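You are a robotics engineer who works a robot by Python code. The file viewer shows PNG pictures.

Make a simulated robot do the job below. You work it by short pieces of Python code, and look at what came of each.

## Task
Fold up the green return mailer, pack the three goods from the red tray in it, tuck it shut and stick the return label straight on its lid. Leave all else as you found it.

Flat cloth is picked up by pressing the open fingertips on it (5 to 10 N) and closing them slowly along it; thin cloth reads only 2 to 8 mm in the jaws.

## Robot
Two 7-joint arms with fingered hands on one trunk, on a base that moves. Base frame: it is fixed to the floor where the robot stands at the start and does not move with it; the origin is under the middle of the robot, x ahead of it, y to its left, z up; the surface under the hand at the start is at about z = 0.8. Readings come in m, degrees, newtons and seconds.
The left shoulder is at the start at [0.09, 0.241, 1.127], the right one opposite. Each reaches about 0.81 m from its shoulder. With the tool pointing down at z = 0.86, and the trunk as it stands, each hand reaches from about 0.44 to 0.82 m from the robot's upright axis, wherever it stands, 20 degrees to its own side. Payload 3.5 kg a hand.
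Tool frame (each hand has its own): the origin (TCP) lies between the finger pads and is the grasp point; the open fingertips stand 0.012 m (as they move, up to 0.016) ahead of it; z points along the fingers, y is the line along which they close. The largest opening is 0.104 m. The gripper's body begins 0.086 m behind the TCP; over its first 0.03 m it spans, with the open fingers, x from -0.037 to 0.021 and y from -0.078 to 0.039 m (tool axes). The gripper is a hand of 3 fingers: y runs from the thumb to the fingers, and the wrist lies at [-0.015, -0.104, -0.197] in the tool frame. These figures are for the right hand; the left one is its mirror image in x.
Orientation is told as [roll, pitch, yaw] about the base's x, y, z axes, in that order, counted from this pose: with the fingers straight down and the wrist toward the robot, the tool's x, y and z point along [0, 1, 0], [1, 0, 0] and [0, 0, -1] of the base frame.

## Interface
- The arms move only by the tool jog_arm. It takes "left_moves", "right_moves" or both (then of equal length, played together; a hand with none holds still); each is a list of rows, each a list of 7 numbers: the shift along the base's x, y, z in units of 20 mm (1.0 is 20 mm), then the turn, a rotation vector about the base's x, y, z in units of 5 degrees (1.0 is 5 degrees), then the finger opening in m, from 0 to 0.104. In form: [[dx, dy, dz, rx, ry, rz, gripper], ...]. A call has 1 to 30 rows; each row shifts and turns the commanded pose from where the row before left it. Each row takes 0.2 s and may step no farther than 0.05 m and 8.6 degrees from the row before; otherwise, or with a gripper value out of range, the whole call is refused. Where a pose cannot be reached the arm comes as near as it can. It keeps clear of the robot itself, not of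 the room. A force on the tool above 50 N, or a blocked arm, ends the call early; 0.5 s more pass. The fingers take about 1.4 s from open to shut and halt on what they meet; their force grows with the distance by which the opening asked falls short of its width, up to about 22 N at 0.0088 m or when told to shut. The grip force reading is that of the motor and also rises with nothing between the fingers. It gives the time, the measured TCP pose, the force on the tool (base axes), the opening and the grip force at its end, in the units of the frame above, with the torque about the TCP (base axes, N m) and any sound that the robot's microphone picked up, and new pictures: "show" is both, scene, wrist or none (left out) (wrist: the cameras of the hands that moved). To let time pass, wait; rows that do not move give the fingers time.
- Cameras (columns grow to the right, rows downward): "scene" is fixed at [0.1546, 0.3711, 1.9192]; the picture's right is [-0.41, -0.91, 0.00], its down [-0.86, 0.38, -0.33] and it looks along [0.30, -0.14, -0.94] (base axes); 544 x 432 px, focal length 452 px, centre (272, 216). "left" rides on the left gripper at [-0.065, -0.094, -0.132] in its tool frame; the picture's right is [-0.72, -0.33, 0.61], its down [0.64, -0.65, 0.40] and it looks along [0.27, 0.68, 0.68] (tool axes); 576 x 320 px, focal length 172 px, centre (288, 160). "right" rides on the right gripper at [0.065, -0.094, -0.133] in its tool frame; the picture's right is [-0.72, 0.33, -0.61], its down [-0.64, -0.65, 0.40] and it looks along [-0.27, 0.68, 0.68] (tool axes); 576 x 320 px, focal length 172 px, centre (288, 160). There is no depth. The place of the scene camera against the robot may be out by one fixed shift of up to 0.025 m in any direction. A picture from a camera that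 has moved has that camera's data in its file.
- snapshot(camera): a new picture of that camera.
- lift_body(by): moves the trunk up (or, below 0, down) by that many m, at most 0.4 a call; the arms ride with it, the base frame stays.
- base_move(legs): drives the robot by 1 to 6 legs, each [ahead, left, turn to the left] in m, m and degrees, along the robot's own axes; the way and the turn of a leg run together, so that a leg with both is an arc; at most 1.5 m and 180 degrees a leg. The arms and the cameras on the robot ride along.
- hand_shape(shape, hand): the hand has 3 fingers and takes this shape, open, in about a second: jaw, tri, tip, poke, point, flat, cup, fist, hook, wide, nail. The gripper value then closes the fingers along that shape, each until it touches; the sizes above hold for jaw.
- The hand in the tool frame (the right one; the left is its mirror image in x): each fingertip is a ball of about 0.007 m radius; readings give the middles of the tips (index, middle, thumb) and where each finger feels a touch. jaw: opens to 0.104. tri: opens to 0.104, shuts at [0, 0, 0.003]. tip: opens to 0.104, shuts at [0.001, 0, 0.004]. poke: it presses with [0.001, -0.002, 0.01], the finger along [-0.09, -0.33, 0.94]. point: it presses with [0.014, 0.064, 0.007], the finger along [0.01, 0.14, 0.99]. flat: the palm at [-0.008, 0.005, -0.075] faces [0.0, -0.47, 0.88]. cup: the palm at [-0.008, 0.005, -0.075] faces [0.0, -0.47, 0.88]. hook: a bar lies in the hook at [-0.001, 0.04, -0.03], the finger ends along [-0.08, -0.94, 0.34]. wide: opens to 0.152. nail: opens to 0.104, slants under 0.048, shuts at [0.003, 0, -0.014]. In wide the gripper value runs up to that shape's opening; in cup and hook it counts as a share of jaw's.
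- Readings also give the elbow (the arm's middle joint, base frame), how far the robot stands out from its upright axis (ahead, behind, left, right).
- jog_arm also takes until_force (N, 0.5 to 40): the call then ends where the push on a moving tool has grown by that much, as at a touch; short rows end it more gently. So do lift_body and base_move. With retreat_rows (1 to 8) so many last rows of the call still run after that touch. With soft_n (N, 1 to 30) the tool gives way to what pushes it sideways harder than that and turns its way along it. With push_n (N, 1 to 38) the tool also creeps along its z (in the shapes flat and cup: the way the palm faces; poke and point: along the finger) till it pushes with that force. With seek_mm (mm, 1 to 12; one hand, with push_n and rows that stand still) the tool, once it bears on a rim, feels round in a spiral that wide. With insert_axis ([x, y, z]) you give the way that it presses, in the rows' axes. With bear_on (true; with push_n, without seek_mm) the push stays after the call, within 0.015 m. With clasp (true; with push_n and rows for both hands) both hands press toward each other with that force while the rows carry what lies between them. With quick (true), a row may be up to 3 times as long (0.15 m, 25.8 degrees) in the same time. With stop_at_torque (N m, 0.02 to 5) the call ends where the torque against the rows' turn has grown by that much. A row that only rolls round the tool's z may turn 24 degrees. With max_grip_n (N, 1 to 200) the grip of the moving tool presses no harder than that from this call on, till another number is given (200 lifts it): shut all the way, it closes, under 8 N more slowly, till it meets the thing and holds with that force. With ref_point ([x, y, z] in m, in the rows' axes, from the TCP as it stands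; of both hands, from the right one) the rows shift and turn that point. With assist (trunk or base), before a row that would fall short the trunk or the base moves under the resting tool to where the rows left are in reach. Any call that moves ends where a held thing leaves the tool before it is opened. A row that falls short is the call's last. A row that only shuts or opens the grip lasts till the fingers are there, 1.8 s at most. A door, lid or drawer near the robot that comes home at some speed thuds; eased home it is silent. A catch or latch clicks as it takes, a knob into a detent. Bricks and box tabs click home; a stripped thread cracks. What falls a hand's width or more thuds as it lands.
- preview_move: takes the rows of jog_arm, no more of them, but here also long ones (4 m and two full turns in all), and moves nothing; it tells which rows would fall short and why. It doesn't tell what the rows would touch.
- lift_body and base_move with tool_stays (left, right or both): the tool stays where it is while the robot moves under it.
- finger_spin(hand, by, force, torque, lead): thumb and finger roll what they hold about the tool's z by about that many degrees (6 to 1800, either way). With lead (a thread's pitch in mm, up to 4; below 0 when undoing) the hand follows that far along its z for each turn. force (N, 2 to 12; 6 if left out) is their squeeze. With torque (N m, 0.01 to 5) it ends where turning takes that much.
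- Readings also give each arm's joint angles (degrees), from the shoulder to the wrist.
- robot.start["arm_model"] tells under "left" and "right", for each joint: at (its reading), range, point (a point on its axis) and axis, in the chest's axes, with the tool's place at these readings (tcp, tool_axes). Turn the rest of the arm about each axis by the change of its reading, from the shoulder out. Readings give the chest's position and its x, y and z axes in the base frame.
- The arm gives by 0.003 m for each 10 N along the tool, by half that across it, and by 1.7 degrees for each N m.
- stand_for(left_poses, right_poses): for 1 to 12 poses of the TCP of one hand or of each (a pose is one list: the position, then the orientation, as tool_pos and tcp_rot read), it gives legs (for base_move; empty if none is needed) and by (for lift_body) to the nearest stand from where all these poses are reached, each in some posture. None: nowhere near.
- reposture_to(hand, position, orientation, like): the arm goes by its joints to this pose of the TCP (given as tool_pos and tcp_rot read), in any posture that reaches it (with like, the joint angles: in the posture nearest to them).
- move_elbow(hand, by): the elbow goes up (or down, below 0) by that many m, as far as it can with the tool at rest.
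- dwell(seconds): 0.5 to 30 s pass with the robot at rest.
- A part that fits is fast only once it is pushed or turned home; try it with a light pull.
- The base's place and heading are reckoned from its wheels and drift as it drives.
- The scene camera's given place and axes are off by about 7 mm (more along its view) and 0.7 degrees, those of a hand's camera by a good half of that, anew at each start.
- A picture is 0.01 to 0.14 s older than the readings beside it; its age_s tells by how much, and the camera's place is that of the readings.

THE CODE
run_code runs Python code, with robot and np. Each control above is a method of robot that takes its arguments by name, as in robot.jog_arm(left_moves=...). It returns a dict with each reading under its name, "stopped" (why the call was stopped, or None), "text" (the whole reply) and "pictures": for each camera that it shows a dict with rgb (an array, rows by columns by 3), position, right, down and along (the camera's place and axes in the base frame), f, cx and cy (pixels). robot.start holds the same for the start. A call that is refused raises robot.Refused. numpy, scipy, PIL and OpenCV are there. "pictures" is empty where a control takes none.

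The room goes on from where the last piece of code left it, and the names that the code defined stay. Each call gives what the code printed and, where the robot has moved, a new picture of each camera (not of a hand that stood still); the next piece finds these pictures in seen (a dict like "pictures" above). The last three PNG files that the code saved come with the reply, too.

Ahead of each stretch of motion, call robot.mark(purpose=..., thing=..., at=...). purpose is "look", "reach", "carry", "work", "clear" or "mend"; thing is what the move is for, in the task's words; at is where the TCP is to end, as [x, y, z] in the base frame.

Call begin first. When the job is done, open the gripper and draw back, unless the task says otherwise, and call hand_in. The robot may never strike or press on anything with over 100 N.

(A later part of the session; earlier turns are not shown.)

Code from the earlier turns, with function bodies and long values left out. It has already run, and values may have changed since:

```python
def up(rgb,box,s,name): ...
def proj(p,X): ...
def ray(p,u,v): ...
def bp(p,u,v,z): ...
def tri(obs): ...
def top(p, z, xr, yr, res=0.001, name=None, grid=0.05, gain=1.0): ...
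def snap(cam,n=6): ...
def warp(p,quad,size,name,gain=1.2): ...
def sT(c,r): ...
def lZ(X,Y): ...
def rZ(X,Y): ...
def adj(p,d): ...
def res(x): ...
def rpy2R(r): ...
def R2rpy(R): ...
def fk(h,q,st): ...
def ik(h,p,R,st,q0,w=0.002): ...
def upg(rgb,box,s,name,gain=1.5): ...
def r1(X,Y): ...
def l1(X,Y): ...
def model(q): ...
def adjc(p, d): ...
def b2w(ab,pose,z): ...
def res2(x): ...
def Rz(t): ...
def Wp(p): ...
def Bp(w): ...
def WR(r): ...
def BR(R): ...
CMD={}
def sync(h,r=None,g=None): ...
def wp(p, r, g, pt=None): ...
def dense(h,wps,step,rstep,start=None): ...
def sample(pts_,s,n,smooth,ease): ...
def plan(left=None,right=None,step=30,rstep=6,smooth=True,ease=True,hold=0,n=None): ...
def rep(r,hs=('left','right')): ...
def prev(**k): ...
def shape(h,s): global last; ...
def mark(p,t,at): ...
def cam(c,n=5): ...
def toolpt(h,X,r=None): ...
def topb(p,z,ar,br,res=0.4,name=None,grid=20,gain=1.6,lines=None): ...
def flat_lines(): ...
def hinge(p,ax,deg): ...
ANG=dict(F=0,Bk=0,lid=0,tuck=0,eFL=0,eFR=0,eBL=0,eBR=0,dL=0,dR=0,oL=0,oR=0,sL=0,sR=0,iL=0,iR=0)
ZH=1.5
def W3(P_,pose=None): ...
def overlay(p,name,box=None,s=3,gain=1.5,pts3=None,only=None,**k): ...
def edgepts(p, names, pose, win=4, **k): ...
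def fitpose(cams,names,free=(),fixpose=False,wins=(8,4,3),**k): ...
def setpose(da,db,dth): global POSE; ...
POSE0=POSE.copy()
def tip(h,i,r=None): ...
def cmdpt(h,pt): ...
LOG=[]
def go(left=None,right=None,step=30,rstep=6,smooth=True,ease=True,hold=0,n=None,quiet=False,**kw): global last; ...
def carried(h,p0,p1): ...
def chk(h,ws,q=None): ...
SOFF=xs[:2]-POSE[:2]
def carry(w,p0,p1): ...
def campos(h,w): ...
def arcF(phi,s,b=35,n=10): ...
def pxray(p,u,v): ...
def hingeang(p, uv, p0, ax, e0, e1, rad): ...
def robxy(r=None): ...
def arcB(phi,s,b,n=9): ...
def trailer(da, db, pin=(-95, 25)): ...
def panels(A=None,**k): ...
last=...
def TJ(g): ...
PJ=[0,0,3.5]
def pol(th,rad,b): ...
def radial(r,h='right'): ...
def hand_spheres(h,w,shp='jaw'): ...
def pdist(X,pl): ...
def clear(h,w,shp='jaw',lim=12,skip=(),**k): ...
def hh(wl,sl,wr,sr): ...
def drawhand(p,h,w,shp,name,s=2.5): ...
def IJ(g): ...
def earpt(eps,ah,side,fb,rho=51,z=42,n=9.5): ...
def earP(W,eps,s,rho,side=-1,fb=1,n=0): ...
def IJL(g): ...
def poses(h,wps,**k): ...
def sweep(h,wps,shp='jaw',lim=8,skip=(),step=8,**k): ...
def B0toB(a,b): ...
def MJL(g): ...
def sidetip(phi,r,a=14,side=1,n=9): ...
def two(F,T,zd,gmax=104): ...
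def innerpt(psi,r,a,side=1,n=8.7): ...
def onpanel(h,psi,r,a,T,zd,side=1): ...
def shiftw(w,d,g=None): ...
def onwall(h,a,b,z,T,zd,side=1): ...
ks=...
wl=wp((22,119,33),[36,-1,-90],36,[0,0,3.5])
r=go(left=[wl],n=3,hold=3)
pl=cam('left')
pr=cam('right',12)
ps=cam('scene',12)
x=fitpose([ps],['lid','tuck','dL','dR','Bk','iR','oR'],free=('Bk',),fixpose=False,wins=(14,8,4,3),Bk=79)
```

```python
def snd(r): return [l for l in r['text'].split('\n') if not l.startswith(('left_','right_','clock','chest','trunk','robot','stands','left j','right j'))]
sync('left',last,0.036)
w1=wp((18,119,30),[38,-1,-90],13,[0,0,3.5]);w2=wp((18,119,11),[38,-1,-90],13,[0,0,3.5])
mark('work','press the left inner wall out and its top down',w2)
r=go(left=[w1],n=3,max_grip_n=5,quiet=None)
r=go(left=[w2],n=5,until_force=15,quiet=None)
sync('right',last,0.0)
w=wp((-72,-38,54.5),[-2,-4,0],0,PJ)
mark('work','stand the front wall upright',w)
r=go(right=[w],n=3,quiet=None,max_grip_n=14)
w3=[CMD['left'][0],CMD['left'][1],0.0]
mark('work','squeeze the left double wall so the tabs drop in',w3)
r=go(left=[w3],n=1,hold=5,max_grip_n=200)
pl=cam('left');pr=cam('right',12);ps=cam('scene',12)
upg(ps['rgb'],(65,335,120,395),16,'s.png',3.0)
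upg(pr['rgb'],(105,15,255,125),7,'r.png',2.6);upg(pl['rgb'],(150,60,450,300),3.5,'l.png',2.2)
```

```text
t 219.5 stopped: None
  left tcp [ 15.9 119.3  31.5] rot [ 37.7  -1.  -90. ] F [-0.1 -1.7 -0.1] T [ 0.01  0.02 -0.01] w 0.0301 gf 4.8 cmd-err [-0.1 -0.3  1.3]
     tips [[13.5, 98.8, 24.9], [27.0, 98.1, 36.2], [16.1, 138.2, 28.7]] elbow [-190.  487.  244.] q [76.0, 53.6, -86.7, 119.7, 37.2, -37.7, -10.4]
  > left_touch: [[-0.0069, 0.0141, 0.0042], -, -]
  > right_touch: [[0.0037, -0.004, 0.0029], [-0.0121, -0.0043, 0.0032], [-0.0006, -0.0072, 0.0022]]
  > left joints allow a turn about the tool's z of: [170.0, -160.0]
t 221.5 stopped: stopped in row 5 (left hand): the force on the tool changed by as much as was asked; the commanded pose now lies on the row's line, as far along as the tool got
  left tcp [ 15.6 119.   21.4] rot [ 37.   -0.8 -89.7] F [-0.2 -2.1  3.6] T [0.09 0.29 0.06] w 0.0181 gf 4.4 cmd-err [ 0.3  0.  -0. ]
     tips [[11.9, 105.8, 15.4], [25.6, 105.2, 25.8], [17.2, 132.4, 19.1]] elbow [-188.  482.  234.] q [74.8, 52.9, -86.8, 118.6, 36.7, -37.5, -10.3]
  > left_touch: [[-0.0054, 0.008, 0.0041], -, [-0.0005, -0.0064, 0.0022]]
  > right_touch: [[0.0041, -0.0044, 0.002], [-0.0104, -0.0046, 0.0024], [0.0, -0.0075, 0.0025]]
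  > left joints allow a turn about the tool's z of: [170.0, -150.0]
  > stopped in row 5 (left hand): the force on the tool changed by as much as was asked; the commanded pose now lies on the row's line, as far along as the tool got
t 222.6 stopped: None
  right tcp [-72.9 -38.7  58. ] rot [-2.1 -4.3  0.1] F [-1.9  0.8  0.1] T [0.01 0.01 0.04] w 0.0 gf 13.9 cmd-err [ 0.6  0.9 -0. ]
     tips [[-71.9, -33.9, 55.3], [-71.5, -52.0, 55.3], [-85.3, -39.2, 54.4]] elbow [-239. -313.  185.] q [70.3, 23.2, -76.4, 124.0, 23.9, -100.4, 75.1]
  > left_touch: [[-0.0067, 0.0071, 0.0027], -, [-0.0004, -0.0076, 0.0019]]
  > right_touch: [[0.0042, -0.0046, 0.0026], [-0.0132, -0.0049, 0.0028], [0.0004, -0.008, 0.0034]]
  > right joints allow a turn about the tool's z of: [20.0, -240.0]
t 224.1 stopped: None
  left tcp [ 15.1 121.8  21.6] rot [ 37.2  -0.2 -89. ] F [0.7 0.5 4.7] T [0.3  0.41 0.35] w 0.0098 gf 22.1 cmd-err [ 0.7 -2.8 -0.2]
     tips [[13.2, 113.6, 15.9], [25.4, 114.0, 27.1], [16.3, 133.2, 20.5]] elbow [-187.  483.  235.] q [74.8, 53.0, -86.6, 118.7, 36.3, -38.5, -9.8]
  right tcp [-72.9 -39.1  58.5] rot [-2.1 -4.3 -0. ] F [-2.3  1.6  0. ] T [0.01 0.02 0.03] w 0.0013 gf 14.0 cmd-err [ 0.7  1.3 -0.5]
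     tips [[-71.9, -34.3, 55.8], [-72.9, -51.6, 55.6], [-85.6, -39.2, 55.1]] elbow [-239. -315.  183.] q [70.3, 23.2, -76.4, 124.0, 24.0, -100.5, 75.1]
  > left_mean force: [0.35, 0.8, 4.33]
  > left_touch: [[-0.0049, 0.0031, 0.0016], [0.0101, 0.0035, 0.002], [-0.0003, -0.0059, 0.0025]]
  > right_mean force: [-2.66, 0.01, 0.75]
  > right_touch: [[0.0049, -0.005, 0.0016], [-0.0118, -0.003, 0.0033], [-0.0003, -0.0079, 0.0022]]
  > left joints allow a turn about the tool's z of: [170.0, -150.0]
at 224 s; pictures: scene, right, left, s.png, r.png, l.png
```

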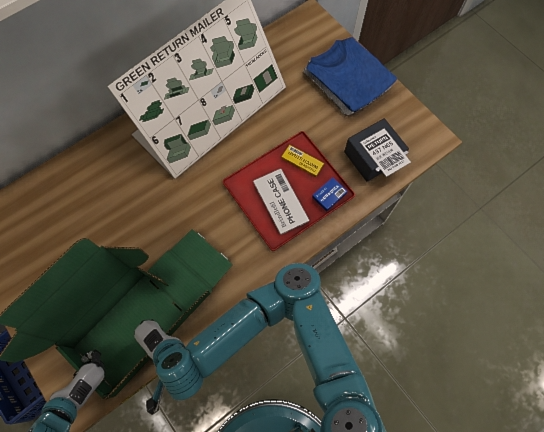

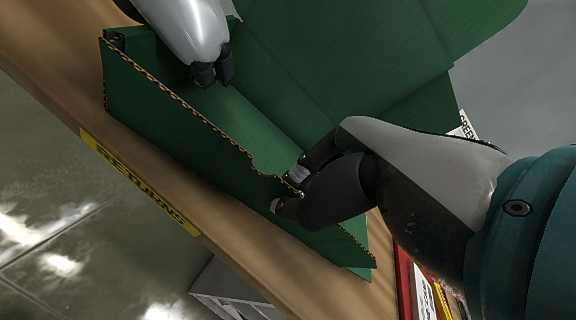

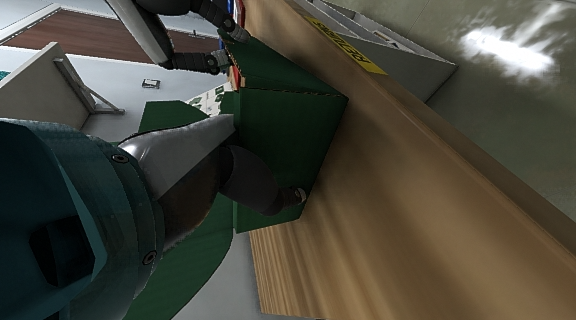

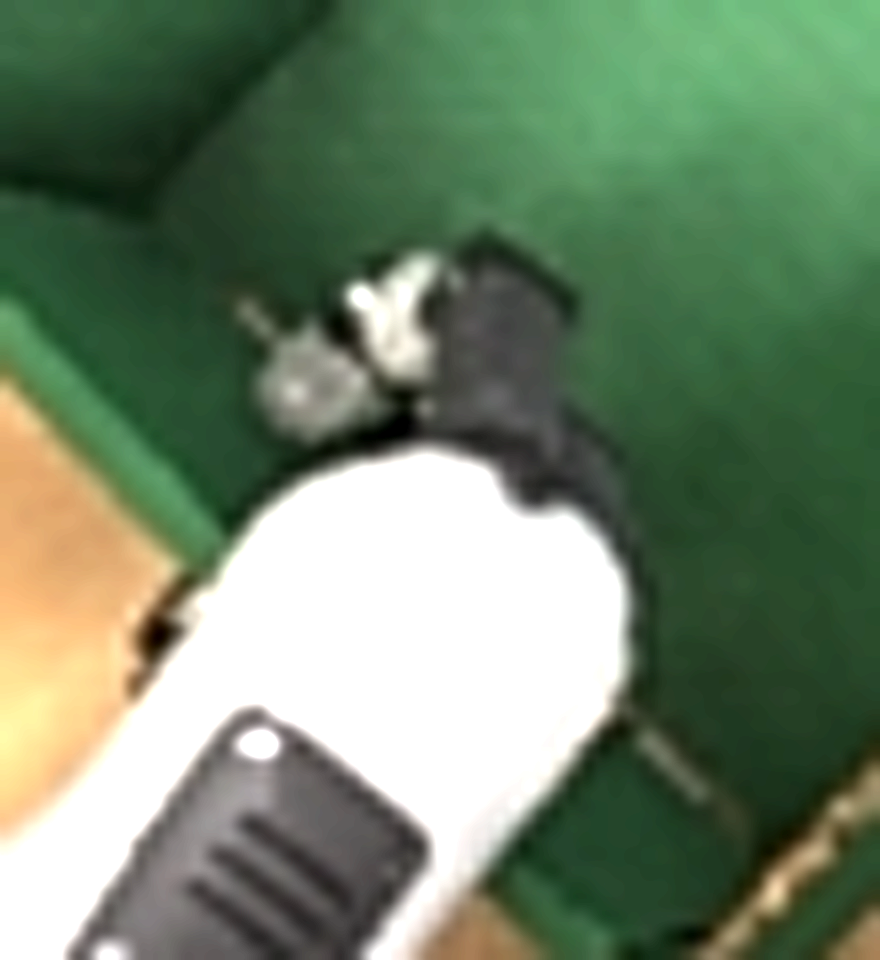

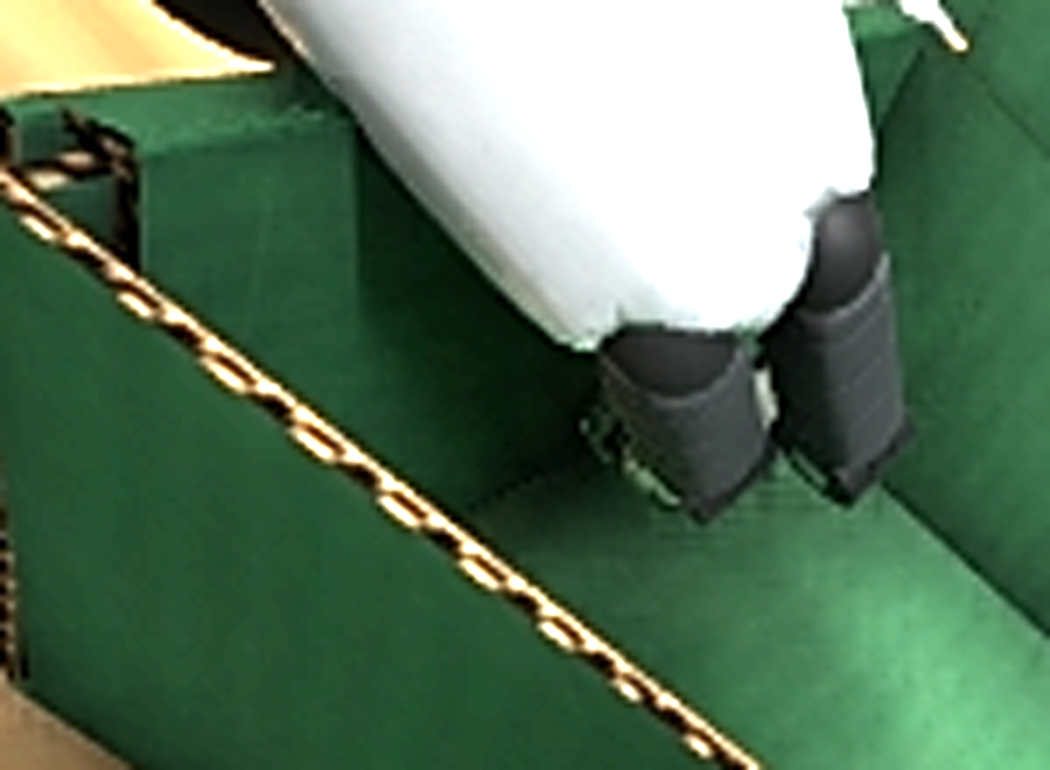

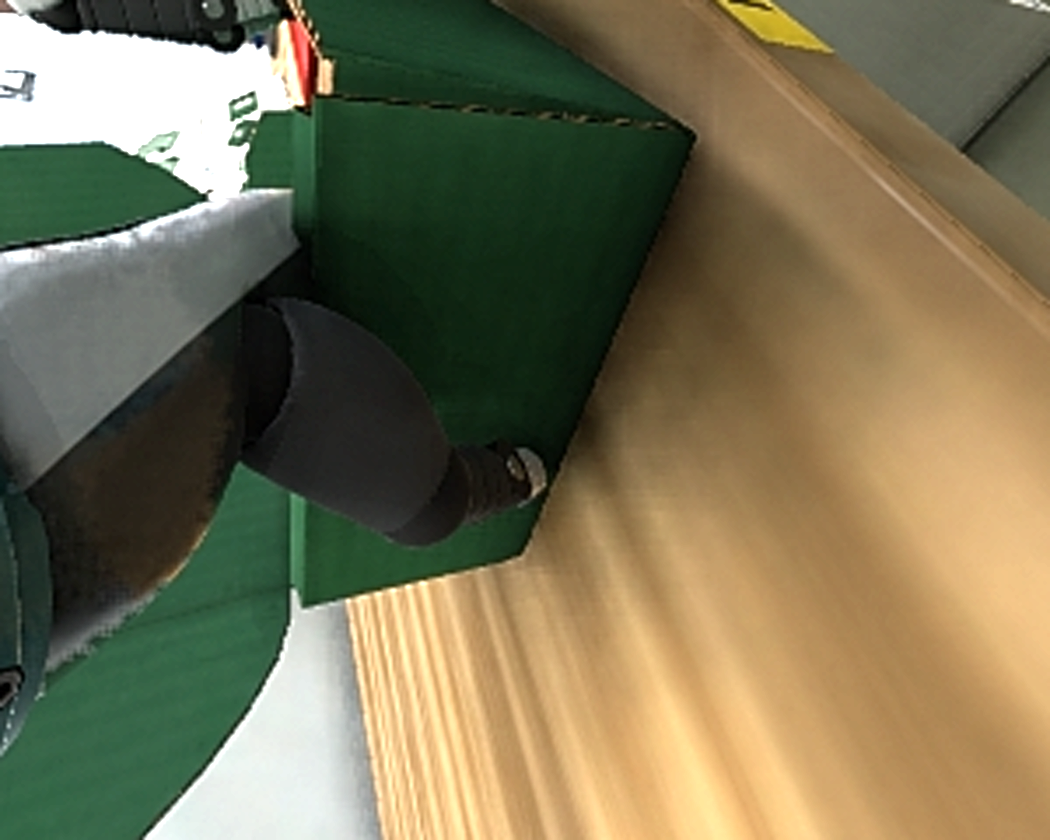

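```python
w=shiftw(CMD['left'],(0,1,-16))
mark('work','press the top of the left double wall down',w)
r=go(left=[w],n=5,hold=2)
pl=cam('left');pr=cam('right',12);ps=cam('scene',12)
upg(ps['rgb'],(65,335,120,395),16,'s.png',3.0)
upg(pr['rgb'],(95,15,245,125),7,'r.png',2.6);upg(pl['rgb'],(150,60,450,300),3.5,'l.png',2.2)
```

```text
t 225.6 stopped: None
  left tcp [ 15.4 121.6  19.9] rot [ 36.9  -0.7 -89. ] F [ 0.6  3.1 30.1] T [0.4  1.21 0.49] w 0.0094 gf 22.9 cmd-err [  0.4  -1.5 -14.5]
     tips [[13.3, 114.4, 15.0], [25.3, 115.2, 25.0], [16.8, 133.6, 19.0]] elbow [-188.  481.  234.] q [74.4, 52.7, -86.5, 118.1, 36.5, -37.8, -10.0]
  right tcp [-73.5 -37.7  58.5] rot [-2.2 -4.4  0.2] F [-0.9  0.9  1.6] T [-0.   -0.01  0.08] w 0.0015 gf 15.0 cmd-err [ 1.2 -0.1 -0.5]
     tips [[-72.5, -32.9, 55.8], [-72.0, -49.8, 56.2], [-86.1, -37.9, 55.1]] elbow [-237. -310.  181.] q [70.3, 23.2, -76.4, 123.9, 23.9, -100.4, 75.1]
  > left_mean force: [-1.0, 3.05, 29.54]
  > left_touch: [[-0.0046, 0.0018, 0.0023], [0.01, 0.0022, 0.0016], [0.0009, -0.0068, 0.0019]]
  > right_mean force: [-1.84, -0.39, 1.43]
  > right_touch: [[0.0053, -0.0055, 0.0024], [-0.0121, -0.0038, 0.0027], [0.0, -0.0071, 0.0022]]
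  > left joints allow a turn about the tool's z of: [160.0, -150.0]
at 226 s; pictures: scene, s.png, r.png, l.png
```

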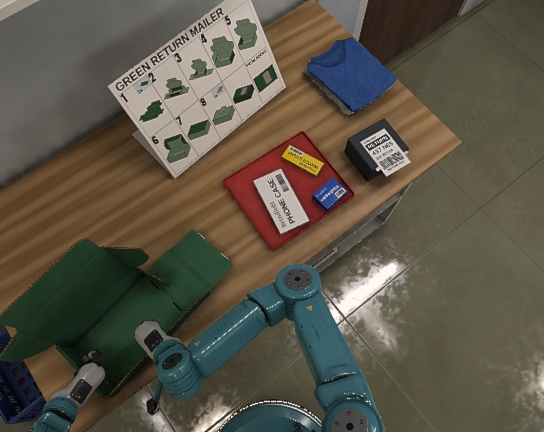

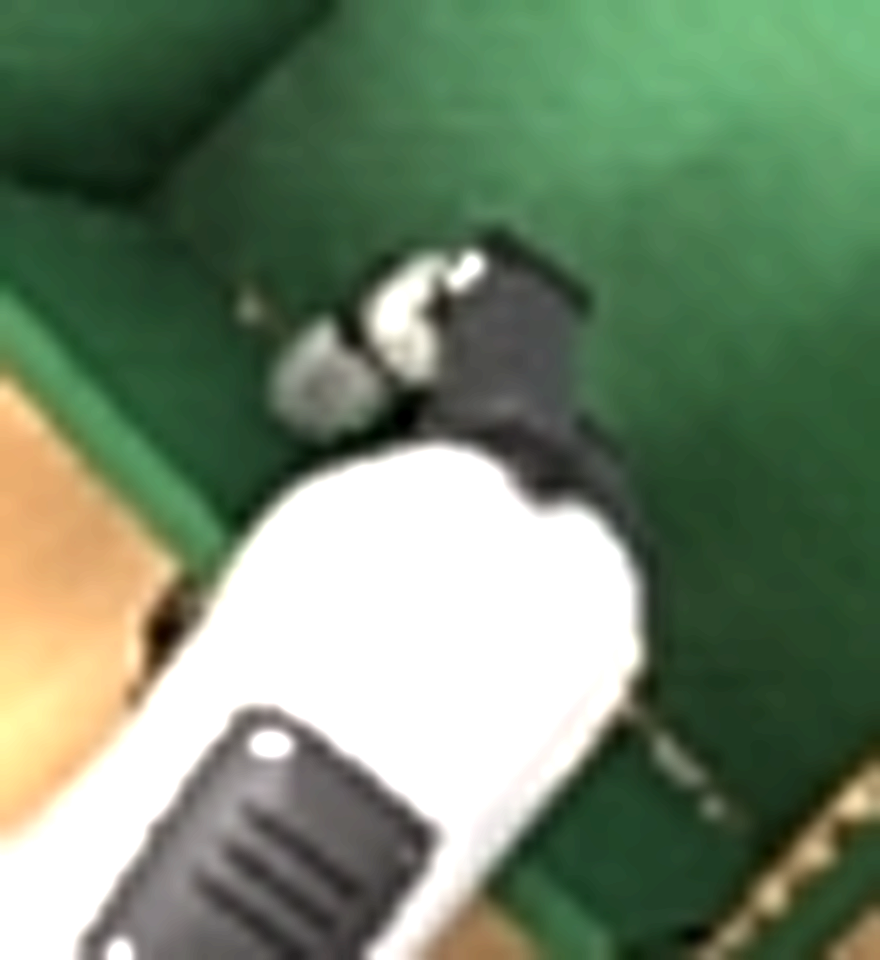

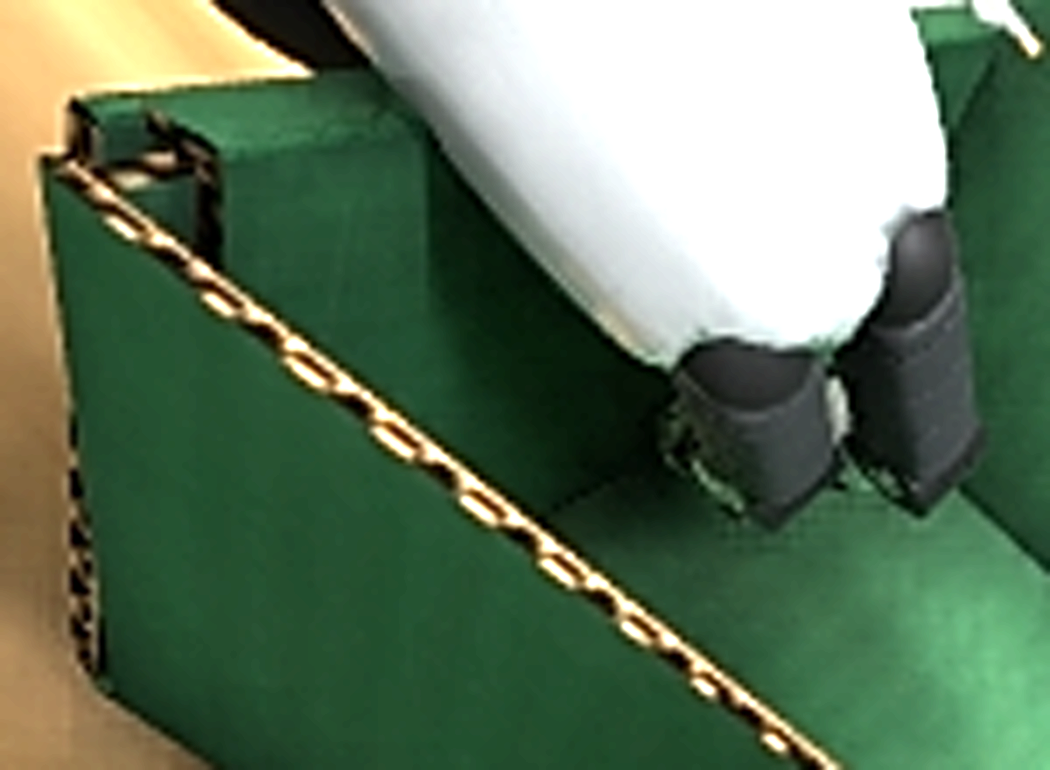

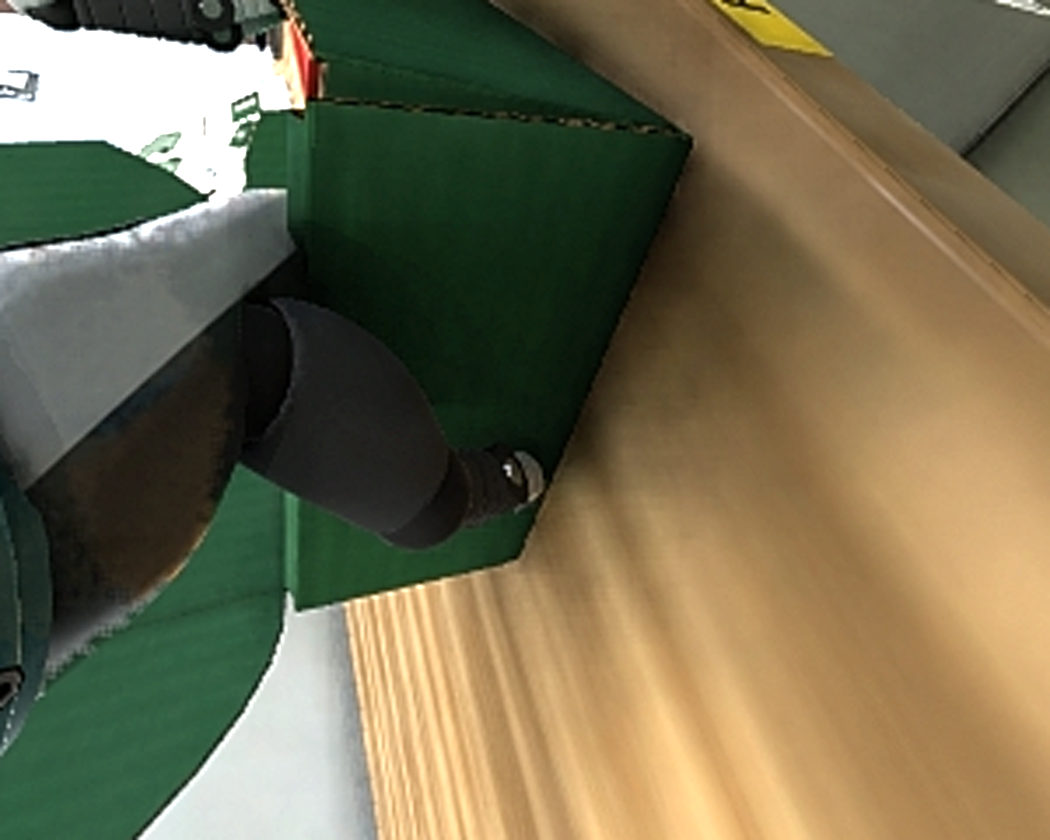

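```python
x=fitpose([ps],['lid','tuck','dL','dR','Bk','iR','oR'],free=('Bk',),fixpose=False,wins=(14,8,4,3))
POSE=np.r_[x[:2]-SOFF,x[2]];ANG.update(Bk=float(x[3]),F=83,sL=70,iL=110,oL=90)
rep(last)
mark('work','press the left inner wall out and its top down',CMD['left'])
r=go(left=[CMD['left']],n=2,max_grip_n=8,quiet=None)
w=wp((-71,-38,54),[-2,-4,0],0,PJ)
mark('work','stand the front wall upright',w)
r=go(right=[w],n=5,hold=1,max_grip_n=16)
pl=cam('left');pr=cam('right',8);ps=cam('scene',8)
overlay(ps,'ov.png',box=(0,220,260,432),s=4,F=90)
upg(pr['rgb'],(95,15,245,125),7,'r.png',2.6);upg(pl['rgb'],(150,60,450,300),3.5,'l.png',2.2)
```

```text
n [101] rms 1.18 shift [4.2 3.3] turn 3.72 {'Bk': np.float64(83.8)}
t 225.6 stopped: None
  left tcp [ 17.9 116.3  19.9] rot [ 36.9  -0.7 -92.8] F [ 0.8  3.  30.1] T [0.47 1.18 0.49] w 0.0094 gf 22.9 cmd-err [  0.3  -1.5 -14.5]
     tips [[15.3, 109.3, 15.0], [27.3, 109.3, 25.0], [20.1, 128.2, 19.0]] elbow [-162.  488.  234.] q [74.4, 52.7, -86.5, 118.1, 36.5, -37.8, -10.0]
  right tcp [-81.1 -36.9  58.5] rot [-2.2 -4.4 -3.6] F [-0.9  1.   1.6] T [-0.   -0.01  0.08] w 0.0015 gf 15.0 cmd-err [ 1.2 -0.2 -0.5]
     tips [[-79.8, -32.1, 55.8], [-80.5, -49.0, 56.2], [-93.8, -36.2, 55.1]] elbow [-262. -298.  181.] q [70.3, 23.2, -76.4, 123.9, 23.9, -100.4, 75.1]
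  > left_mean force: [-1.0, 3.05, 29.54]
  > left_touch: [[-0.0046, 0.0018, 0.0023], [0.01, 0.0022, 0.0016], [0.0009, -0.0068, 0.0019]]
  > right_mean force: [-1.84, -0.39, 1.43]
  > right_touch: [[0.0053, -0.0055, 0.0024], [-0.0121, -0.0038, 0.0027], [0.0, -0.0071, 0.0022]]
  > left joints allow a turn about the tool's z of: [160.0, -150.0]
t 226.5 stopped: None
  left tcp [ 18.1 115.1  19.8] rot [ 36.5  -0.7 -93. ] F [ 0.7  1.8 28. ] T [0.48 1.37 0.38] w 0.011 gf 8.9 cmd-err [  0.1  -0.3 -14.4]
     tips [[15.5, 108.1, 14.9], [27.5, 106.4, 24.7], [21.2, 128.6, 18.6]] elbow [-162.  488.  234.] q [74.5, 52.6, -86.7, 117.8, 37.0, -37.5, -10.2]
  > left_mean force: [-0.5, 2.53, 28.4]
  > left_touch: [[-0.0049, 0.0025, 0.0023], -, [0.0016, -0.0077, 0.0018]]
  > right_mean force: [-1.75, 0.25, 0.62]
  > right_touch: [[0.0055, -0.0047, 0.0027], [-0.0114, -0.0041, 0.0029], [0.0001, -0.0083, 0.002]]
  > left joints allow a turn about the tool's z of: [160.0, -150.0]
t 228.1 stopped: None
  left tcp [ 18.1 115.3  19.4] rot [ 36.3  -0.5 -92.9] F [ 1.5  0.7 26.7] T [0.49 1.42 0.42] w 0.0101 gf 8.0 cmd-err [  0.2  -0.5 -14. ]
     tips [[15.4, 108.2, 14.5], [27.7, 105.9, 23.7], [21.3, 129.1, 17.3]] elbow [-159.  492.  235.] q [74.8, 52.5, -86.9, 117.6, 37.4, -37.6, -10.3]
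  right tcp [-72.9 -37.4  58.2] rot [-2.  -4.  -0.1] F [-7.1  0.2  2.1] T [-0.03  0.06  0.02] w 0.0004 gf 15.8 cmd-err [ 1.7 -0.5 -0.7]
     tips [[-73.6, -30.8, 56.1], [-73.9, -47.5, 56.8], [-86.6, -37.7, 54.5]] elbow [-265. -310.  186.] q [70.8, 24.5, -75.7, 122.7, 25.8, -96.2, 71.3]
  > left_touch: [[-0.0052, 0.0004, 0.0013], -, [0.0014, -0.0088, 0.0027]]
  > right_touch: [[0.0056, -0.0056, 0.0014], [-0.0097, -0.0049, 0.0025], [0.0, -0.0087, 0.003]]
  > right joints allow a turn about the tool's z of: [90.0, -230.0]
  > heard: click, click
at 228 s; pictures: scene, right, ov.png, r.png, l.png
```

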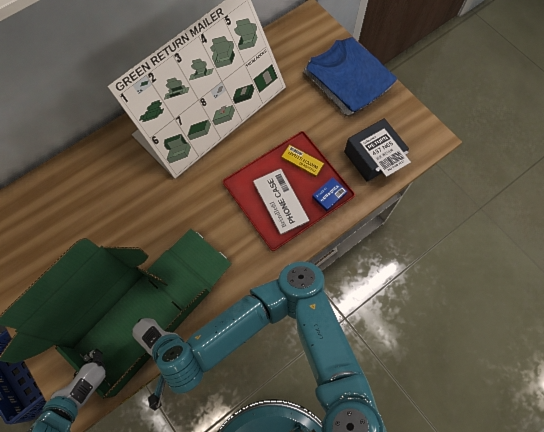

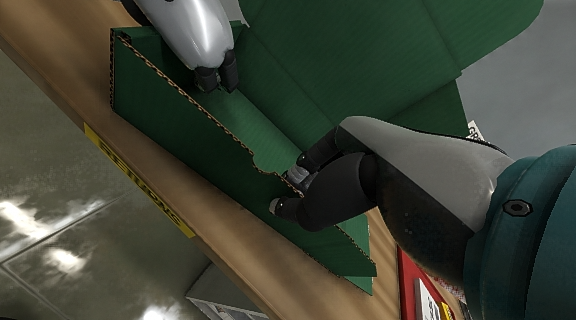

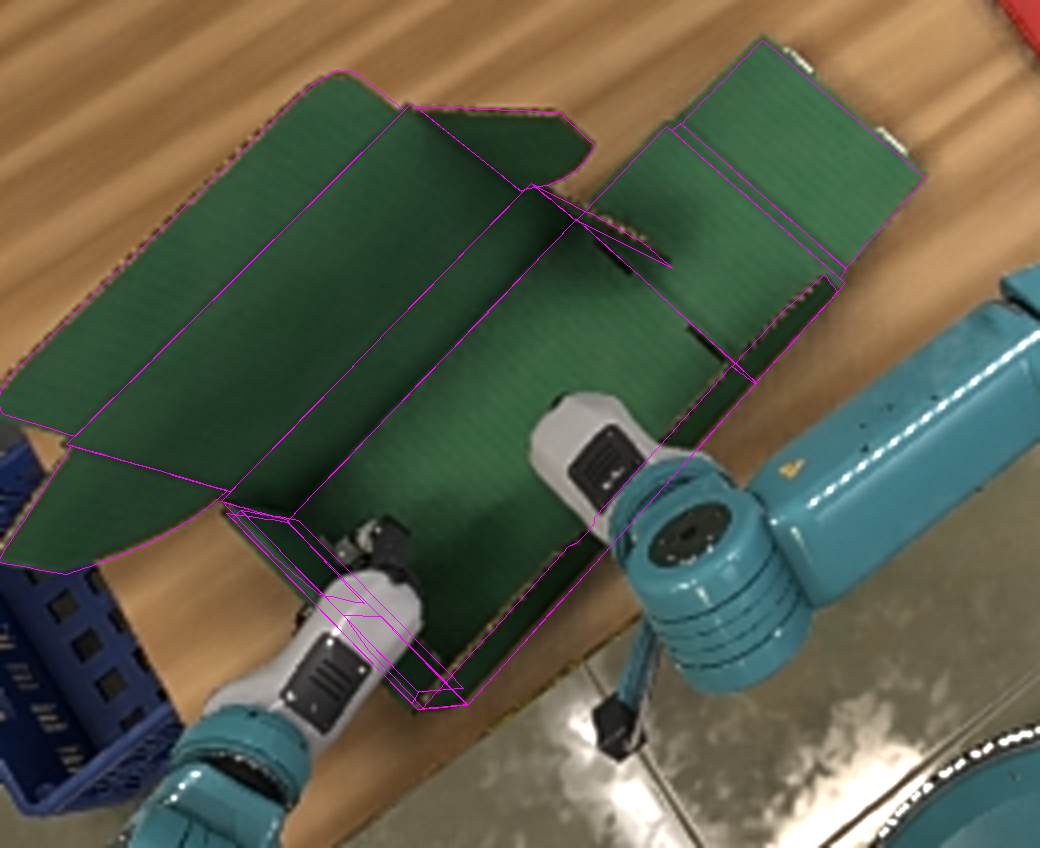

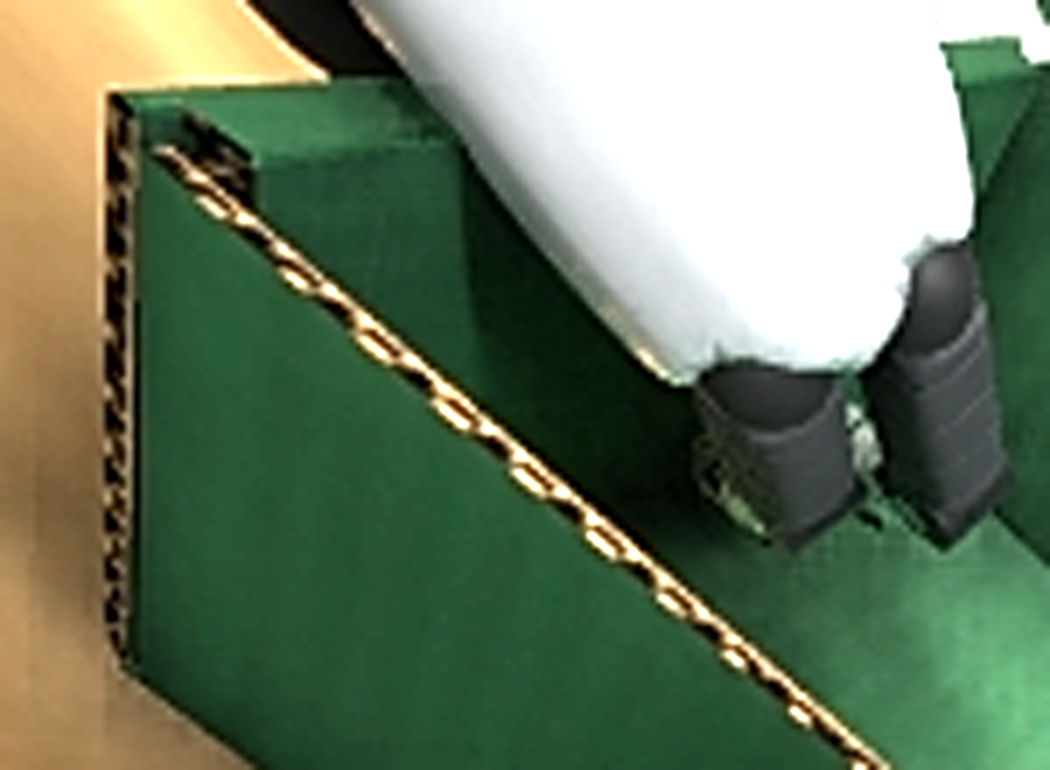

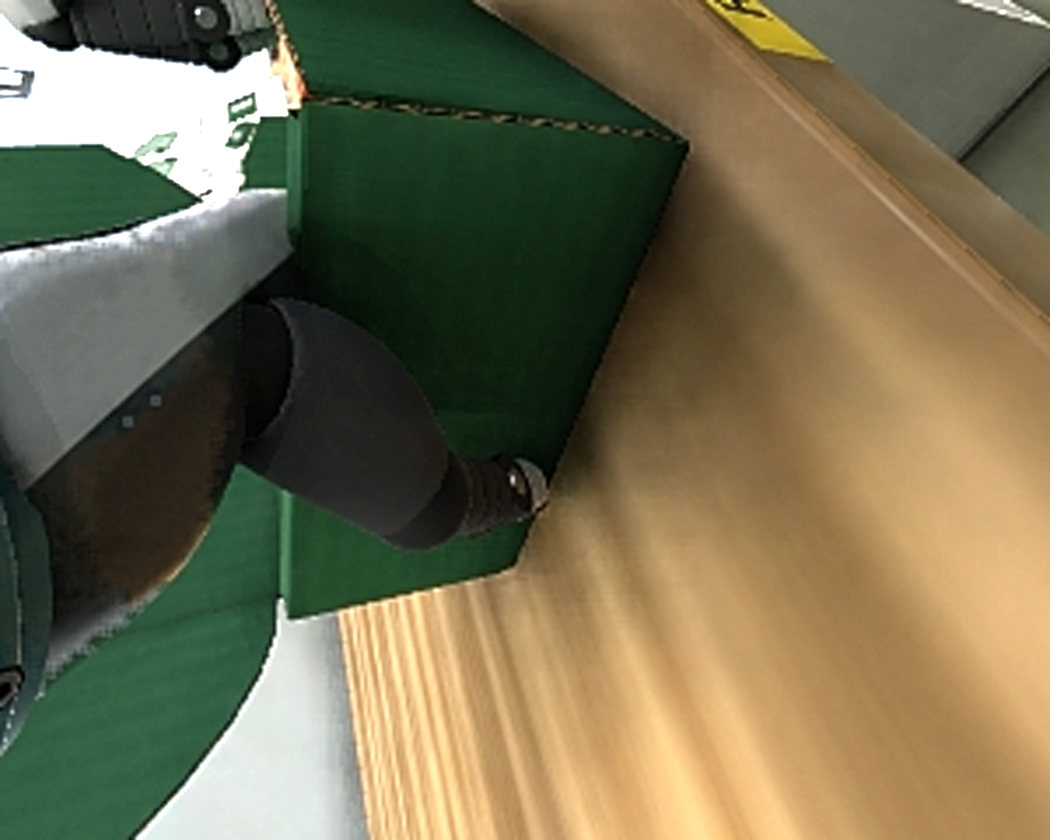

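```python
wl=shiftw(CMD['left'],(0,0,13.5));wr=shiftw(CMD['right'],(-4,0,0))
mark('carry','mailer, squared to the table',wl)
r=go(left=[wl],right=[wr],n=4,max_grip_n=15)
ps=cam('scene',8)
ANG.update(F=88,sL=90,iL=90,oL=90)
x=fitpose([ps],['lid','tuck','dL','dR','Bk','iR','oR'],free=('Bk',),fixpose=False,wins=(8,4,3))
POSE=np.r_[x[:2]-SOFF,x[2]];ANG.update(Bk=float(x[3]))
def T0(a,b,th=0):
    w=POSE0[:2]+(Rz(POSE0[2])@np.array([a,b,0])/1000)[:2];return np.r_[w,POSE0[2]+np.radians(th)]
d=Rz(-POSE0[2])@np.r_[POSE[:2]-POSE0[:2],0]*1000;print('box in table frame',np.round(d),np.degrees(POSE[2]-POSE0[2]))
Pn=T0(-58,88,0)
print([np.round(Bp(carry(CMD[h],POSE,Pn)[0])-Bp(CMD[h][0])) for h in('left','right')])
prev(left=[carry(CMD['left'],POSE,Pn)],right=[carry(CMD['right'],POSE,Pn)],n=6)
overlay(ps,'ov.png',box=(0,220,260,432),s=4)
```

```text
t 229.2 stopped: None
  left tcp [ 18.  117.3  19.8] rot [ 36.9  -0.3 -92.9] F [ 1.1 -1.6  3.7] T [0.37 0.59 0.39] w 0.008 gf 15.1 cmd-err [ 0.3 -2.5 -0.9]
     tips [[14.6, 109.8, 13.6], [27.4, 109.3, 24.8], [20.9, 130.1, 17.4]] elbow [-161.  491.  234.] q [74.5, 52.9, -86.5, 118.5, 36.4, -38.3, -10.1]
  right tcp [-74.2 -38.1  60.1] rot [-2.  -4.1 -0.1] F [-1.6 -0.2  1. ] T [-0.05  0.    0.04] w 0.0014 gf 14.9 cmd-err [-1.   0.2 -2.6]
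     tips [[-73.3, -32.4, 57.7], [-74.4, -48.6, 57.5], [-87.5, -37.4, 57.6]] elbow [-265. -310.  186.] q [70.8, 24.6, -75.7, 123.5, 25.6, -96.8, 71.6]
  > left_touch: [[-0.0054, 0.0027, 0.0034], [0.011, 0.0009, 0.0021], [0.0013, -0.0086, 0.0037]]
  > right_touch: [[0.0058, -0.0049, 0.0029], [-0.0099, -0.0042, 0.0021], [0.0007, -0.0085, 0.0032]]
  > left joints allow a turn about the tool's z of: [230.0, -150.0]
  > right joints allow a turn about the tool's z of: [90.0, -240.0]
n [100] rms 1.20 shift [ 1.4 -0.5] turn 0.83 {'Bk': np.float64(84.2)}
box in table frame [-56.  92.   0.] 13.031330341321214
[array([ 23., -11.,   0.]), array([-9., 15.,  0.])]
6 rows: every row is in reach
left fingertips at the last pose, as now bent (base frame): [[0.391, 0.746, 0.813], [0.404, 0.748, 0.824], [0.392, 0.766, 0.816]]
right fingertips at the last pose, as now bent (base frame): [[0.335, 0.587, 0.855], [0.339, 0.572, 0.855], [0.324, 0.579, 0.854]]
at 229 s; pictures: scene, ov.png
```

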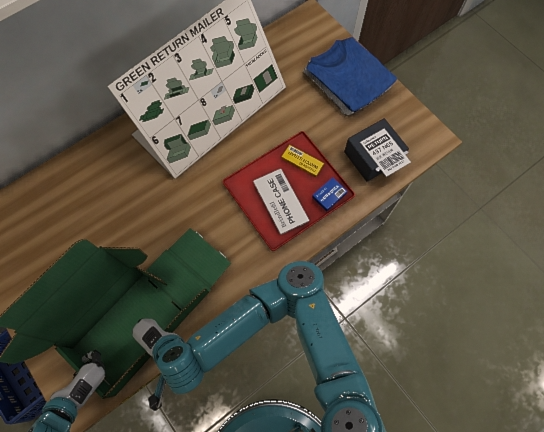

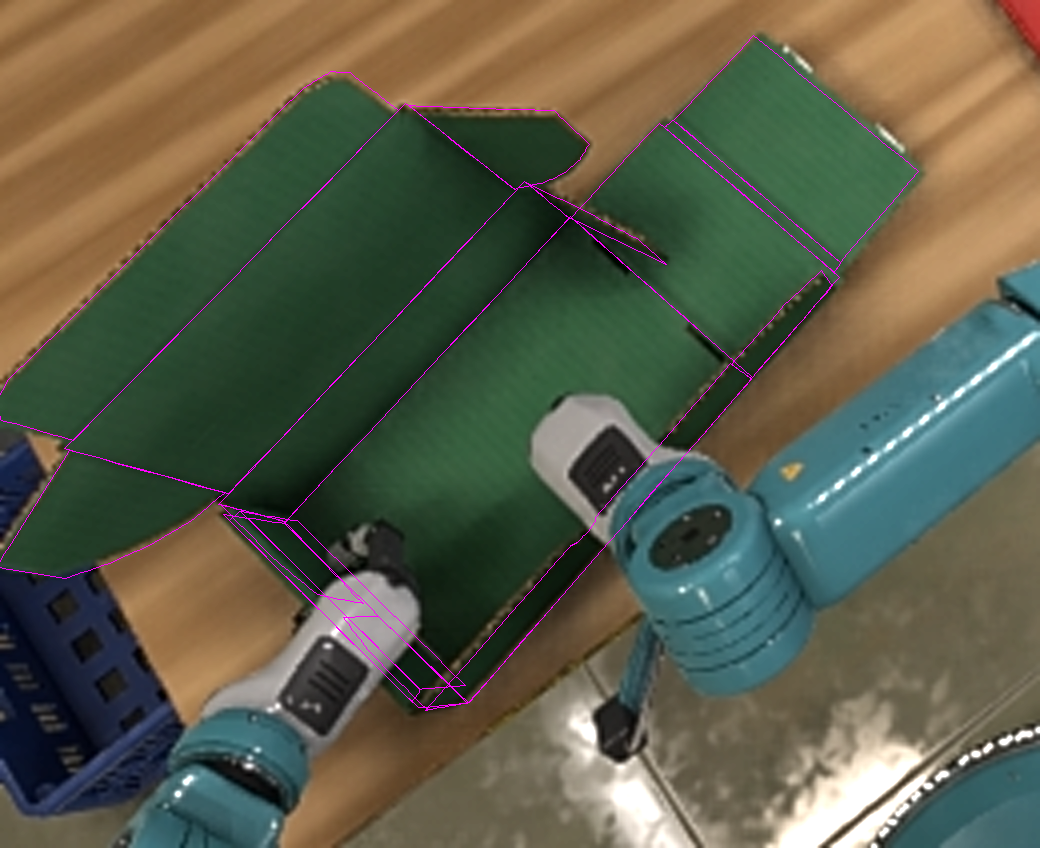

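```python
Pc=POSE.copy();Pc[2]-=np.radians(0.5)
wl=carry(CMD['left'],Pc,Pn);wr=carry(CMD['right'],Pc,Pn);wr[0]=wr[0]+[0,0,-0.002]
mark('carry','mailer, squared to the table',wl)
r=go(left=[wl],right=[wr],n=6,quiet=True);print(r['stopped'])
POSE=Pn.copy();rep(r)
sync('right',last,0.0)
p0=Bp(CMD['right'][0])
Fl=[wp(p0+[-3,0,0],BR(CMD['right'][1]),30)]
mark('clear','front wall of the mailer',Fl[0])
r=go(right=Fl,left=[shiftw(CMD['left'],(0,-1,-4))],n=2,hold=1)
ps=cam('scene',8)
x=fitpose([ps],['lid','tuck','dL','dR','Bk','iR','oR'],free=('Bk',),fixpose=False,wins=(8,4,3))
POSE=np.r_[x[:2]-SOFF,x[2]];ANG.update(Bk=float(x[3]))
overlay(ps,'ov.png',box=(0,220,260,432),s=4)
```

```text
None
t 230.9 stopped: None
  left tcp [ 15.5 117.   19.9] rot [ 36.8  -0.2 -92.9] F [-0.8 -3.   6. ] T [0.5  0.55 0.55] w 0.0083 gf 15.1 cmd-err [ 1.  -2.8 -1. ]
     tips [[11.8, 111.1, 14.5], [24.9, 109.0, 24.9], [18.4, 129.8, 17.5]] elbow [-243.  445.  273.] q [87.6, 51.1, -99.6, 108.0, 65.5, -23.8, -39.0]
  right tcp [-78.5 -38.   57.1] rot [-1.8 -4.  -0.1] F [-1.8  1.1  1.7] T [0.01 0.04 0.07] w 0.0014 gf 14.8 cmd-err [ 0.7  0.2 -1.6]
     tips [[-77.5, -32.3, 54.7], [-78.7, -48.5, 54.5], [-91.8, -37.4, 54.6]] elbow [-188. -315.  170.] q [68.8, 17.0, -76.5, 121.5, 20.6, -109.2, 81.9]
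  > left_touch: [[-0.0057, 0.0018, 0.0025], [0.0114, 0.0009, 0.0019], [0.0015, -0.0082, 0.0031]]
  > right_touch: [[0.0055, -0.0054, 0.0024], [-0.0104, -0.0057, 0.0016], [0.0011, -0.0077, 0.0023]]
  > left joints allow a turn about the tool's z of: [190.0, -130.0]
  > right joints allow a turn about the tool's z of: [10.0, -250.0]
t 232.0 stopped: None
  left tcp [ 15.5 115.4  19.6] rot [ 36.7  -0.8 -93.5] F [-1.6  1.  11.3] T [0.19 0.7  0.2 ] w 0.008 gf 15.1 cmd-err [ 1.  -2.1 -4.7]
     tips [[11.8, 108.3, 13.6], [24.8, 107.3, 24.6], [18.9, 128.8, 17.9]] elbow [-242.  440.  272.] q [87.8, 50.8, -100.1, 107.5, 67.3, -22.8, -40.7]
  right tcp [-81.8 -37.6  56.7] rot [-2.  -4.2 -0.2] F [0.2 0.5 0.6] T [0.04 0.   0.  ] w 0.0244 gf 0.2 cmd-err [ 0.3 -0.5  0.4]
     tips [[-62.8, -32.2, 54.7], [-65.0, -47.3, 55.5], [-106.2, -37.8, 51.6]] elbow [-191. -318.  175.] q [68.6, 17.0, -76.7, 121.9, 20.4, -109.7, 82.2]
  > left_touch: [[-0.0062, 0.0026, 0.0019], [0.0107, 0.0019, 0.0016], [0.0013, -0.0077, 0.0034]]
  > left joints allow a turn about the tool's z of: [220.0, -120.0]
  > right joints allow a turn about the tool's z of: [80.0, -250.0]
n [103] rms 0.90 shift [-3.5  0. ] turn -2.19 {'Bk': np.float64(84.7)}
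at 232 s; pictures: scene, right, left, ov.png
```

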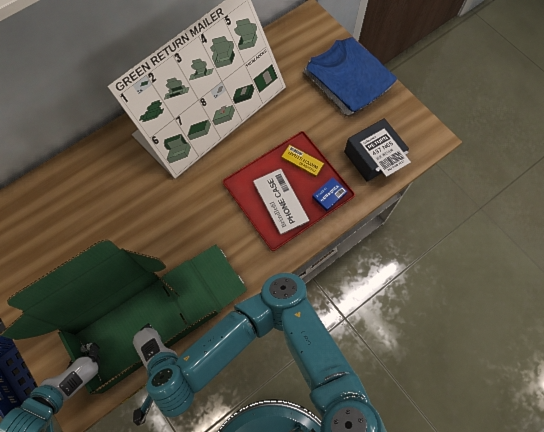

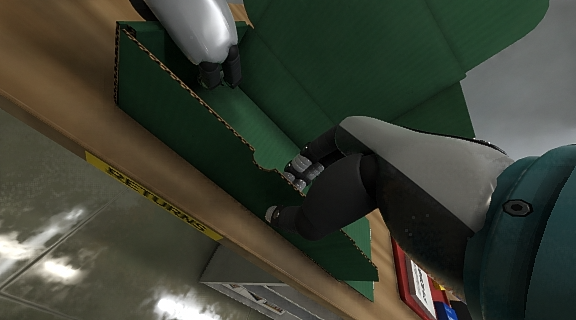

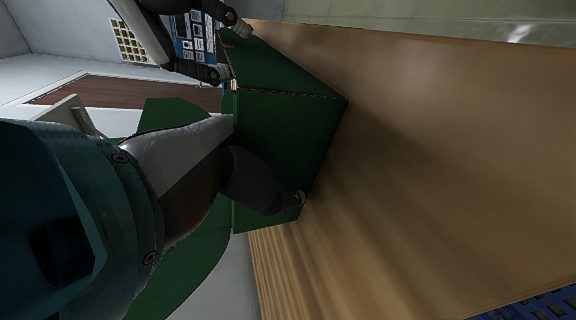

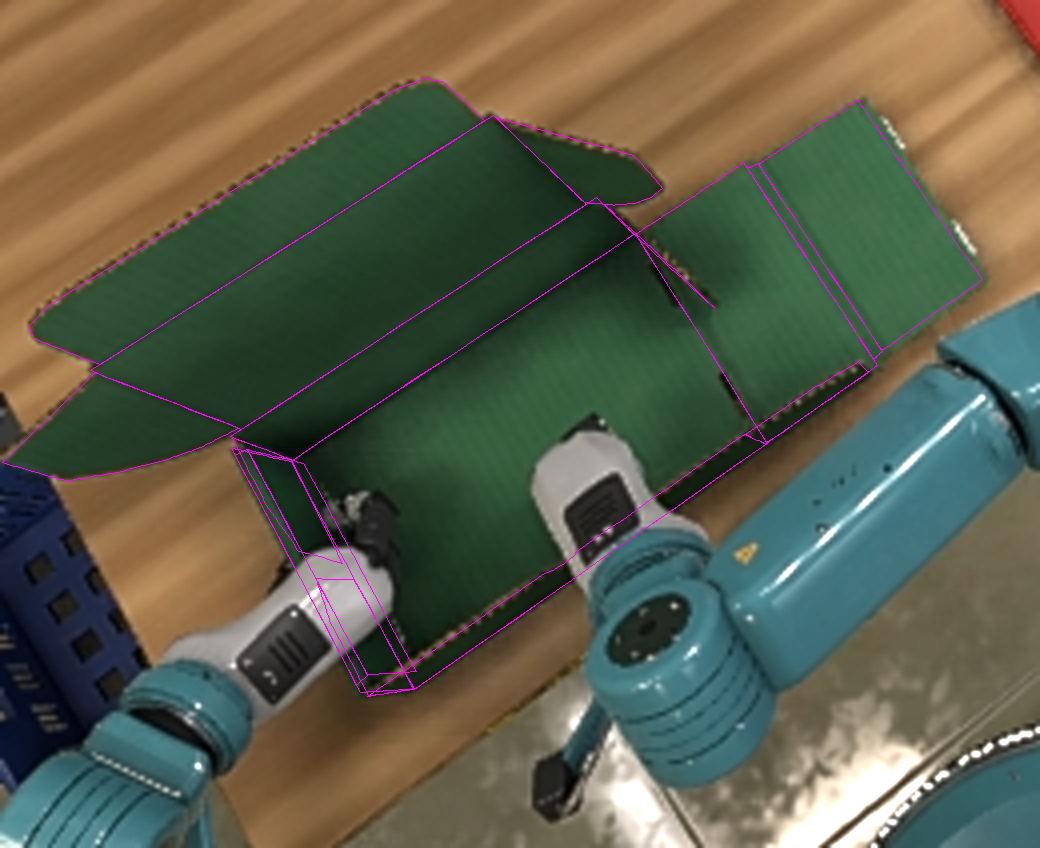

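```python
pr=cam('right',8)
x=fitpose([ps],['lid','tuck','dL','dR','Bk','iR','oR'],free=('Bk','rollR','dR'),fixpose=False,wins=(4,3))
topb(pr,3,(-160,100),(-300,160),0.45,'tr.png',lines=flat_lines(),gain=1.8);
def flapP(d,s,w,n=0,side=-1,**k):
    A=dict(ANG);A.update(k)
    TL=hinge((78,0,ZH),(0,-1,0),A['Bk'])@hinge((153.5,0,ZH),(0,-1,0),A['lid'])@hinge((0,side*111,ZH),(side,0,0),d)
    return (TL@[s,side*(111+w),ZH+n,1])[:3]
for d in (46,20,0,-15): print(d,np.round(flapP(d,240,48,9)))
g=6
F0=[wp((-76,-50,108),[-2,-10,2],26),wp((-10,-105,160),[0,-40,4],g,IJ(g)),wp(flapP(62,240,48,9),[0,-50,4],g,IJ(g))]
F1=[wp(flapP(d,240,48,9),[0,-50,4-0*d],g,IJ(g)) for d in (35,10,-14)]
chk('right',F0+F1);print(sweep('right',F0));print([clear('right',w,dR=d) for w,d in zip(F1,(35,10,-14))])
```

```text
n [103] rms 0.51 shift [-0.7 -4.4] turn -0.66 {'Bk': np.float64(84.9), 'rollR': np.float64(1.3), 'dR': np.float64(46.8)}
46 [  52. -138.  167.]
20 [  68. -153.  165.]
0 [  84. -159.  164.]
-15 [  97. -160.  162.]
right [-76. -50. 108.] [ -2. -10.   2.] q [  76.   17.  -77.  128.   23. -115.   85.] err 0.0 elbow [-159. -326.  206.] wrist [-213.  -63.  285.]
right [ -20. -112.  156.] [ -0. -40.   4.] q [  78.   36.  -89.  138.  -10. -101.   87.] err 0.0 elbow [-185. -418.  225.] wrist [-225. -141.  240.]
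right [  38. -132.  161.] [  0. -50.   4.] q [ 78.  41. -92. 129. -21. -87.  92.] err 0.0 elbow [-198. -441.  230.] wrist [-179. -162.  208.]
right [  49. -152.  160.] [  0. -50.   4.] q [ 79.  45. -92. 128. -21. -83.  93.] err 0.0 elbow [-208. -457.  237.] wrist [-167. -182.  207.]
right [  67. -163.  159.] [  0. -50.   4.] q [ 79.  46. -91. 125. -20. -78.  95.] err 0.0 elbow [-212. -464.  241.] wrist [-150. -194.  205.]
right [  87. -166.  157.] [  0. -50.   4.] q [ 80.  46. -91. 121. -20. -75.  96.] err 0.0 elbow [-209. -462.  243.] wrist [-130. -197.  204.]
{'F': (8, 43, [-77.0, -44.0, 81.0]), 'dR': (0, 32, [38.0, -132.0, 161.0])}
[{'dR': (-8, 31)}, {'dR': (-5, 32)}, {'dR': (0, 23)}]
at 232 s; pictures: tr.png
```

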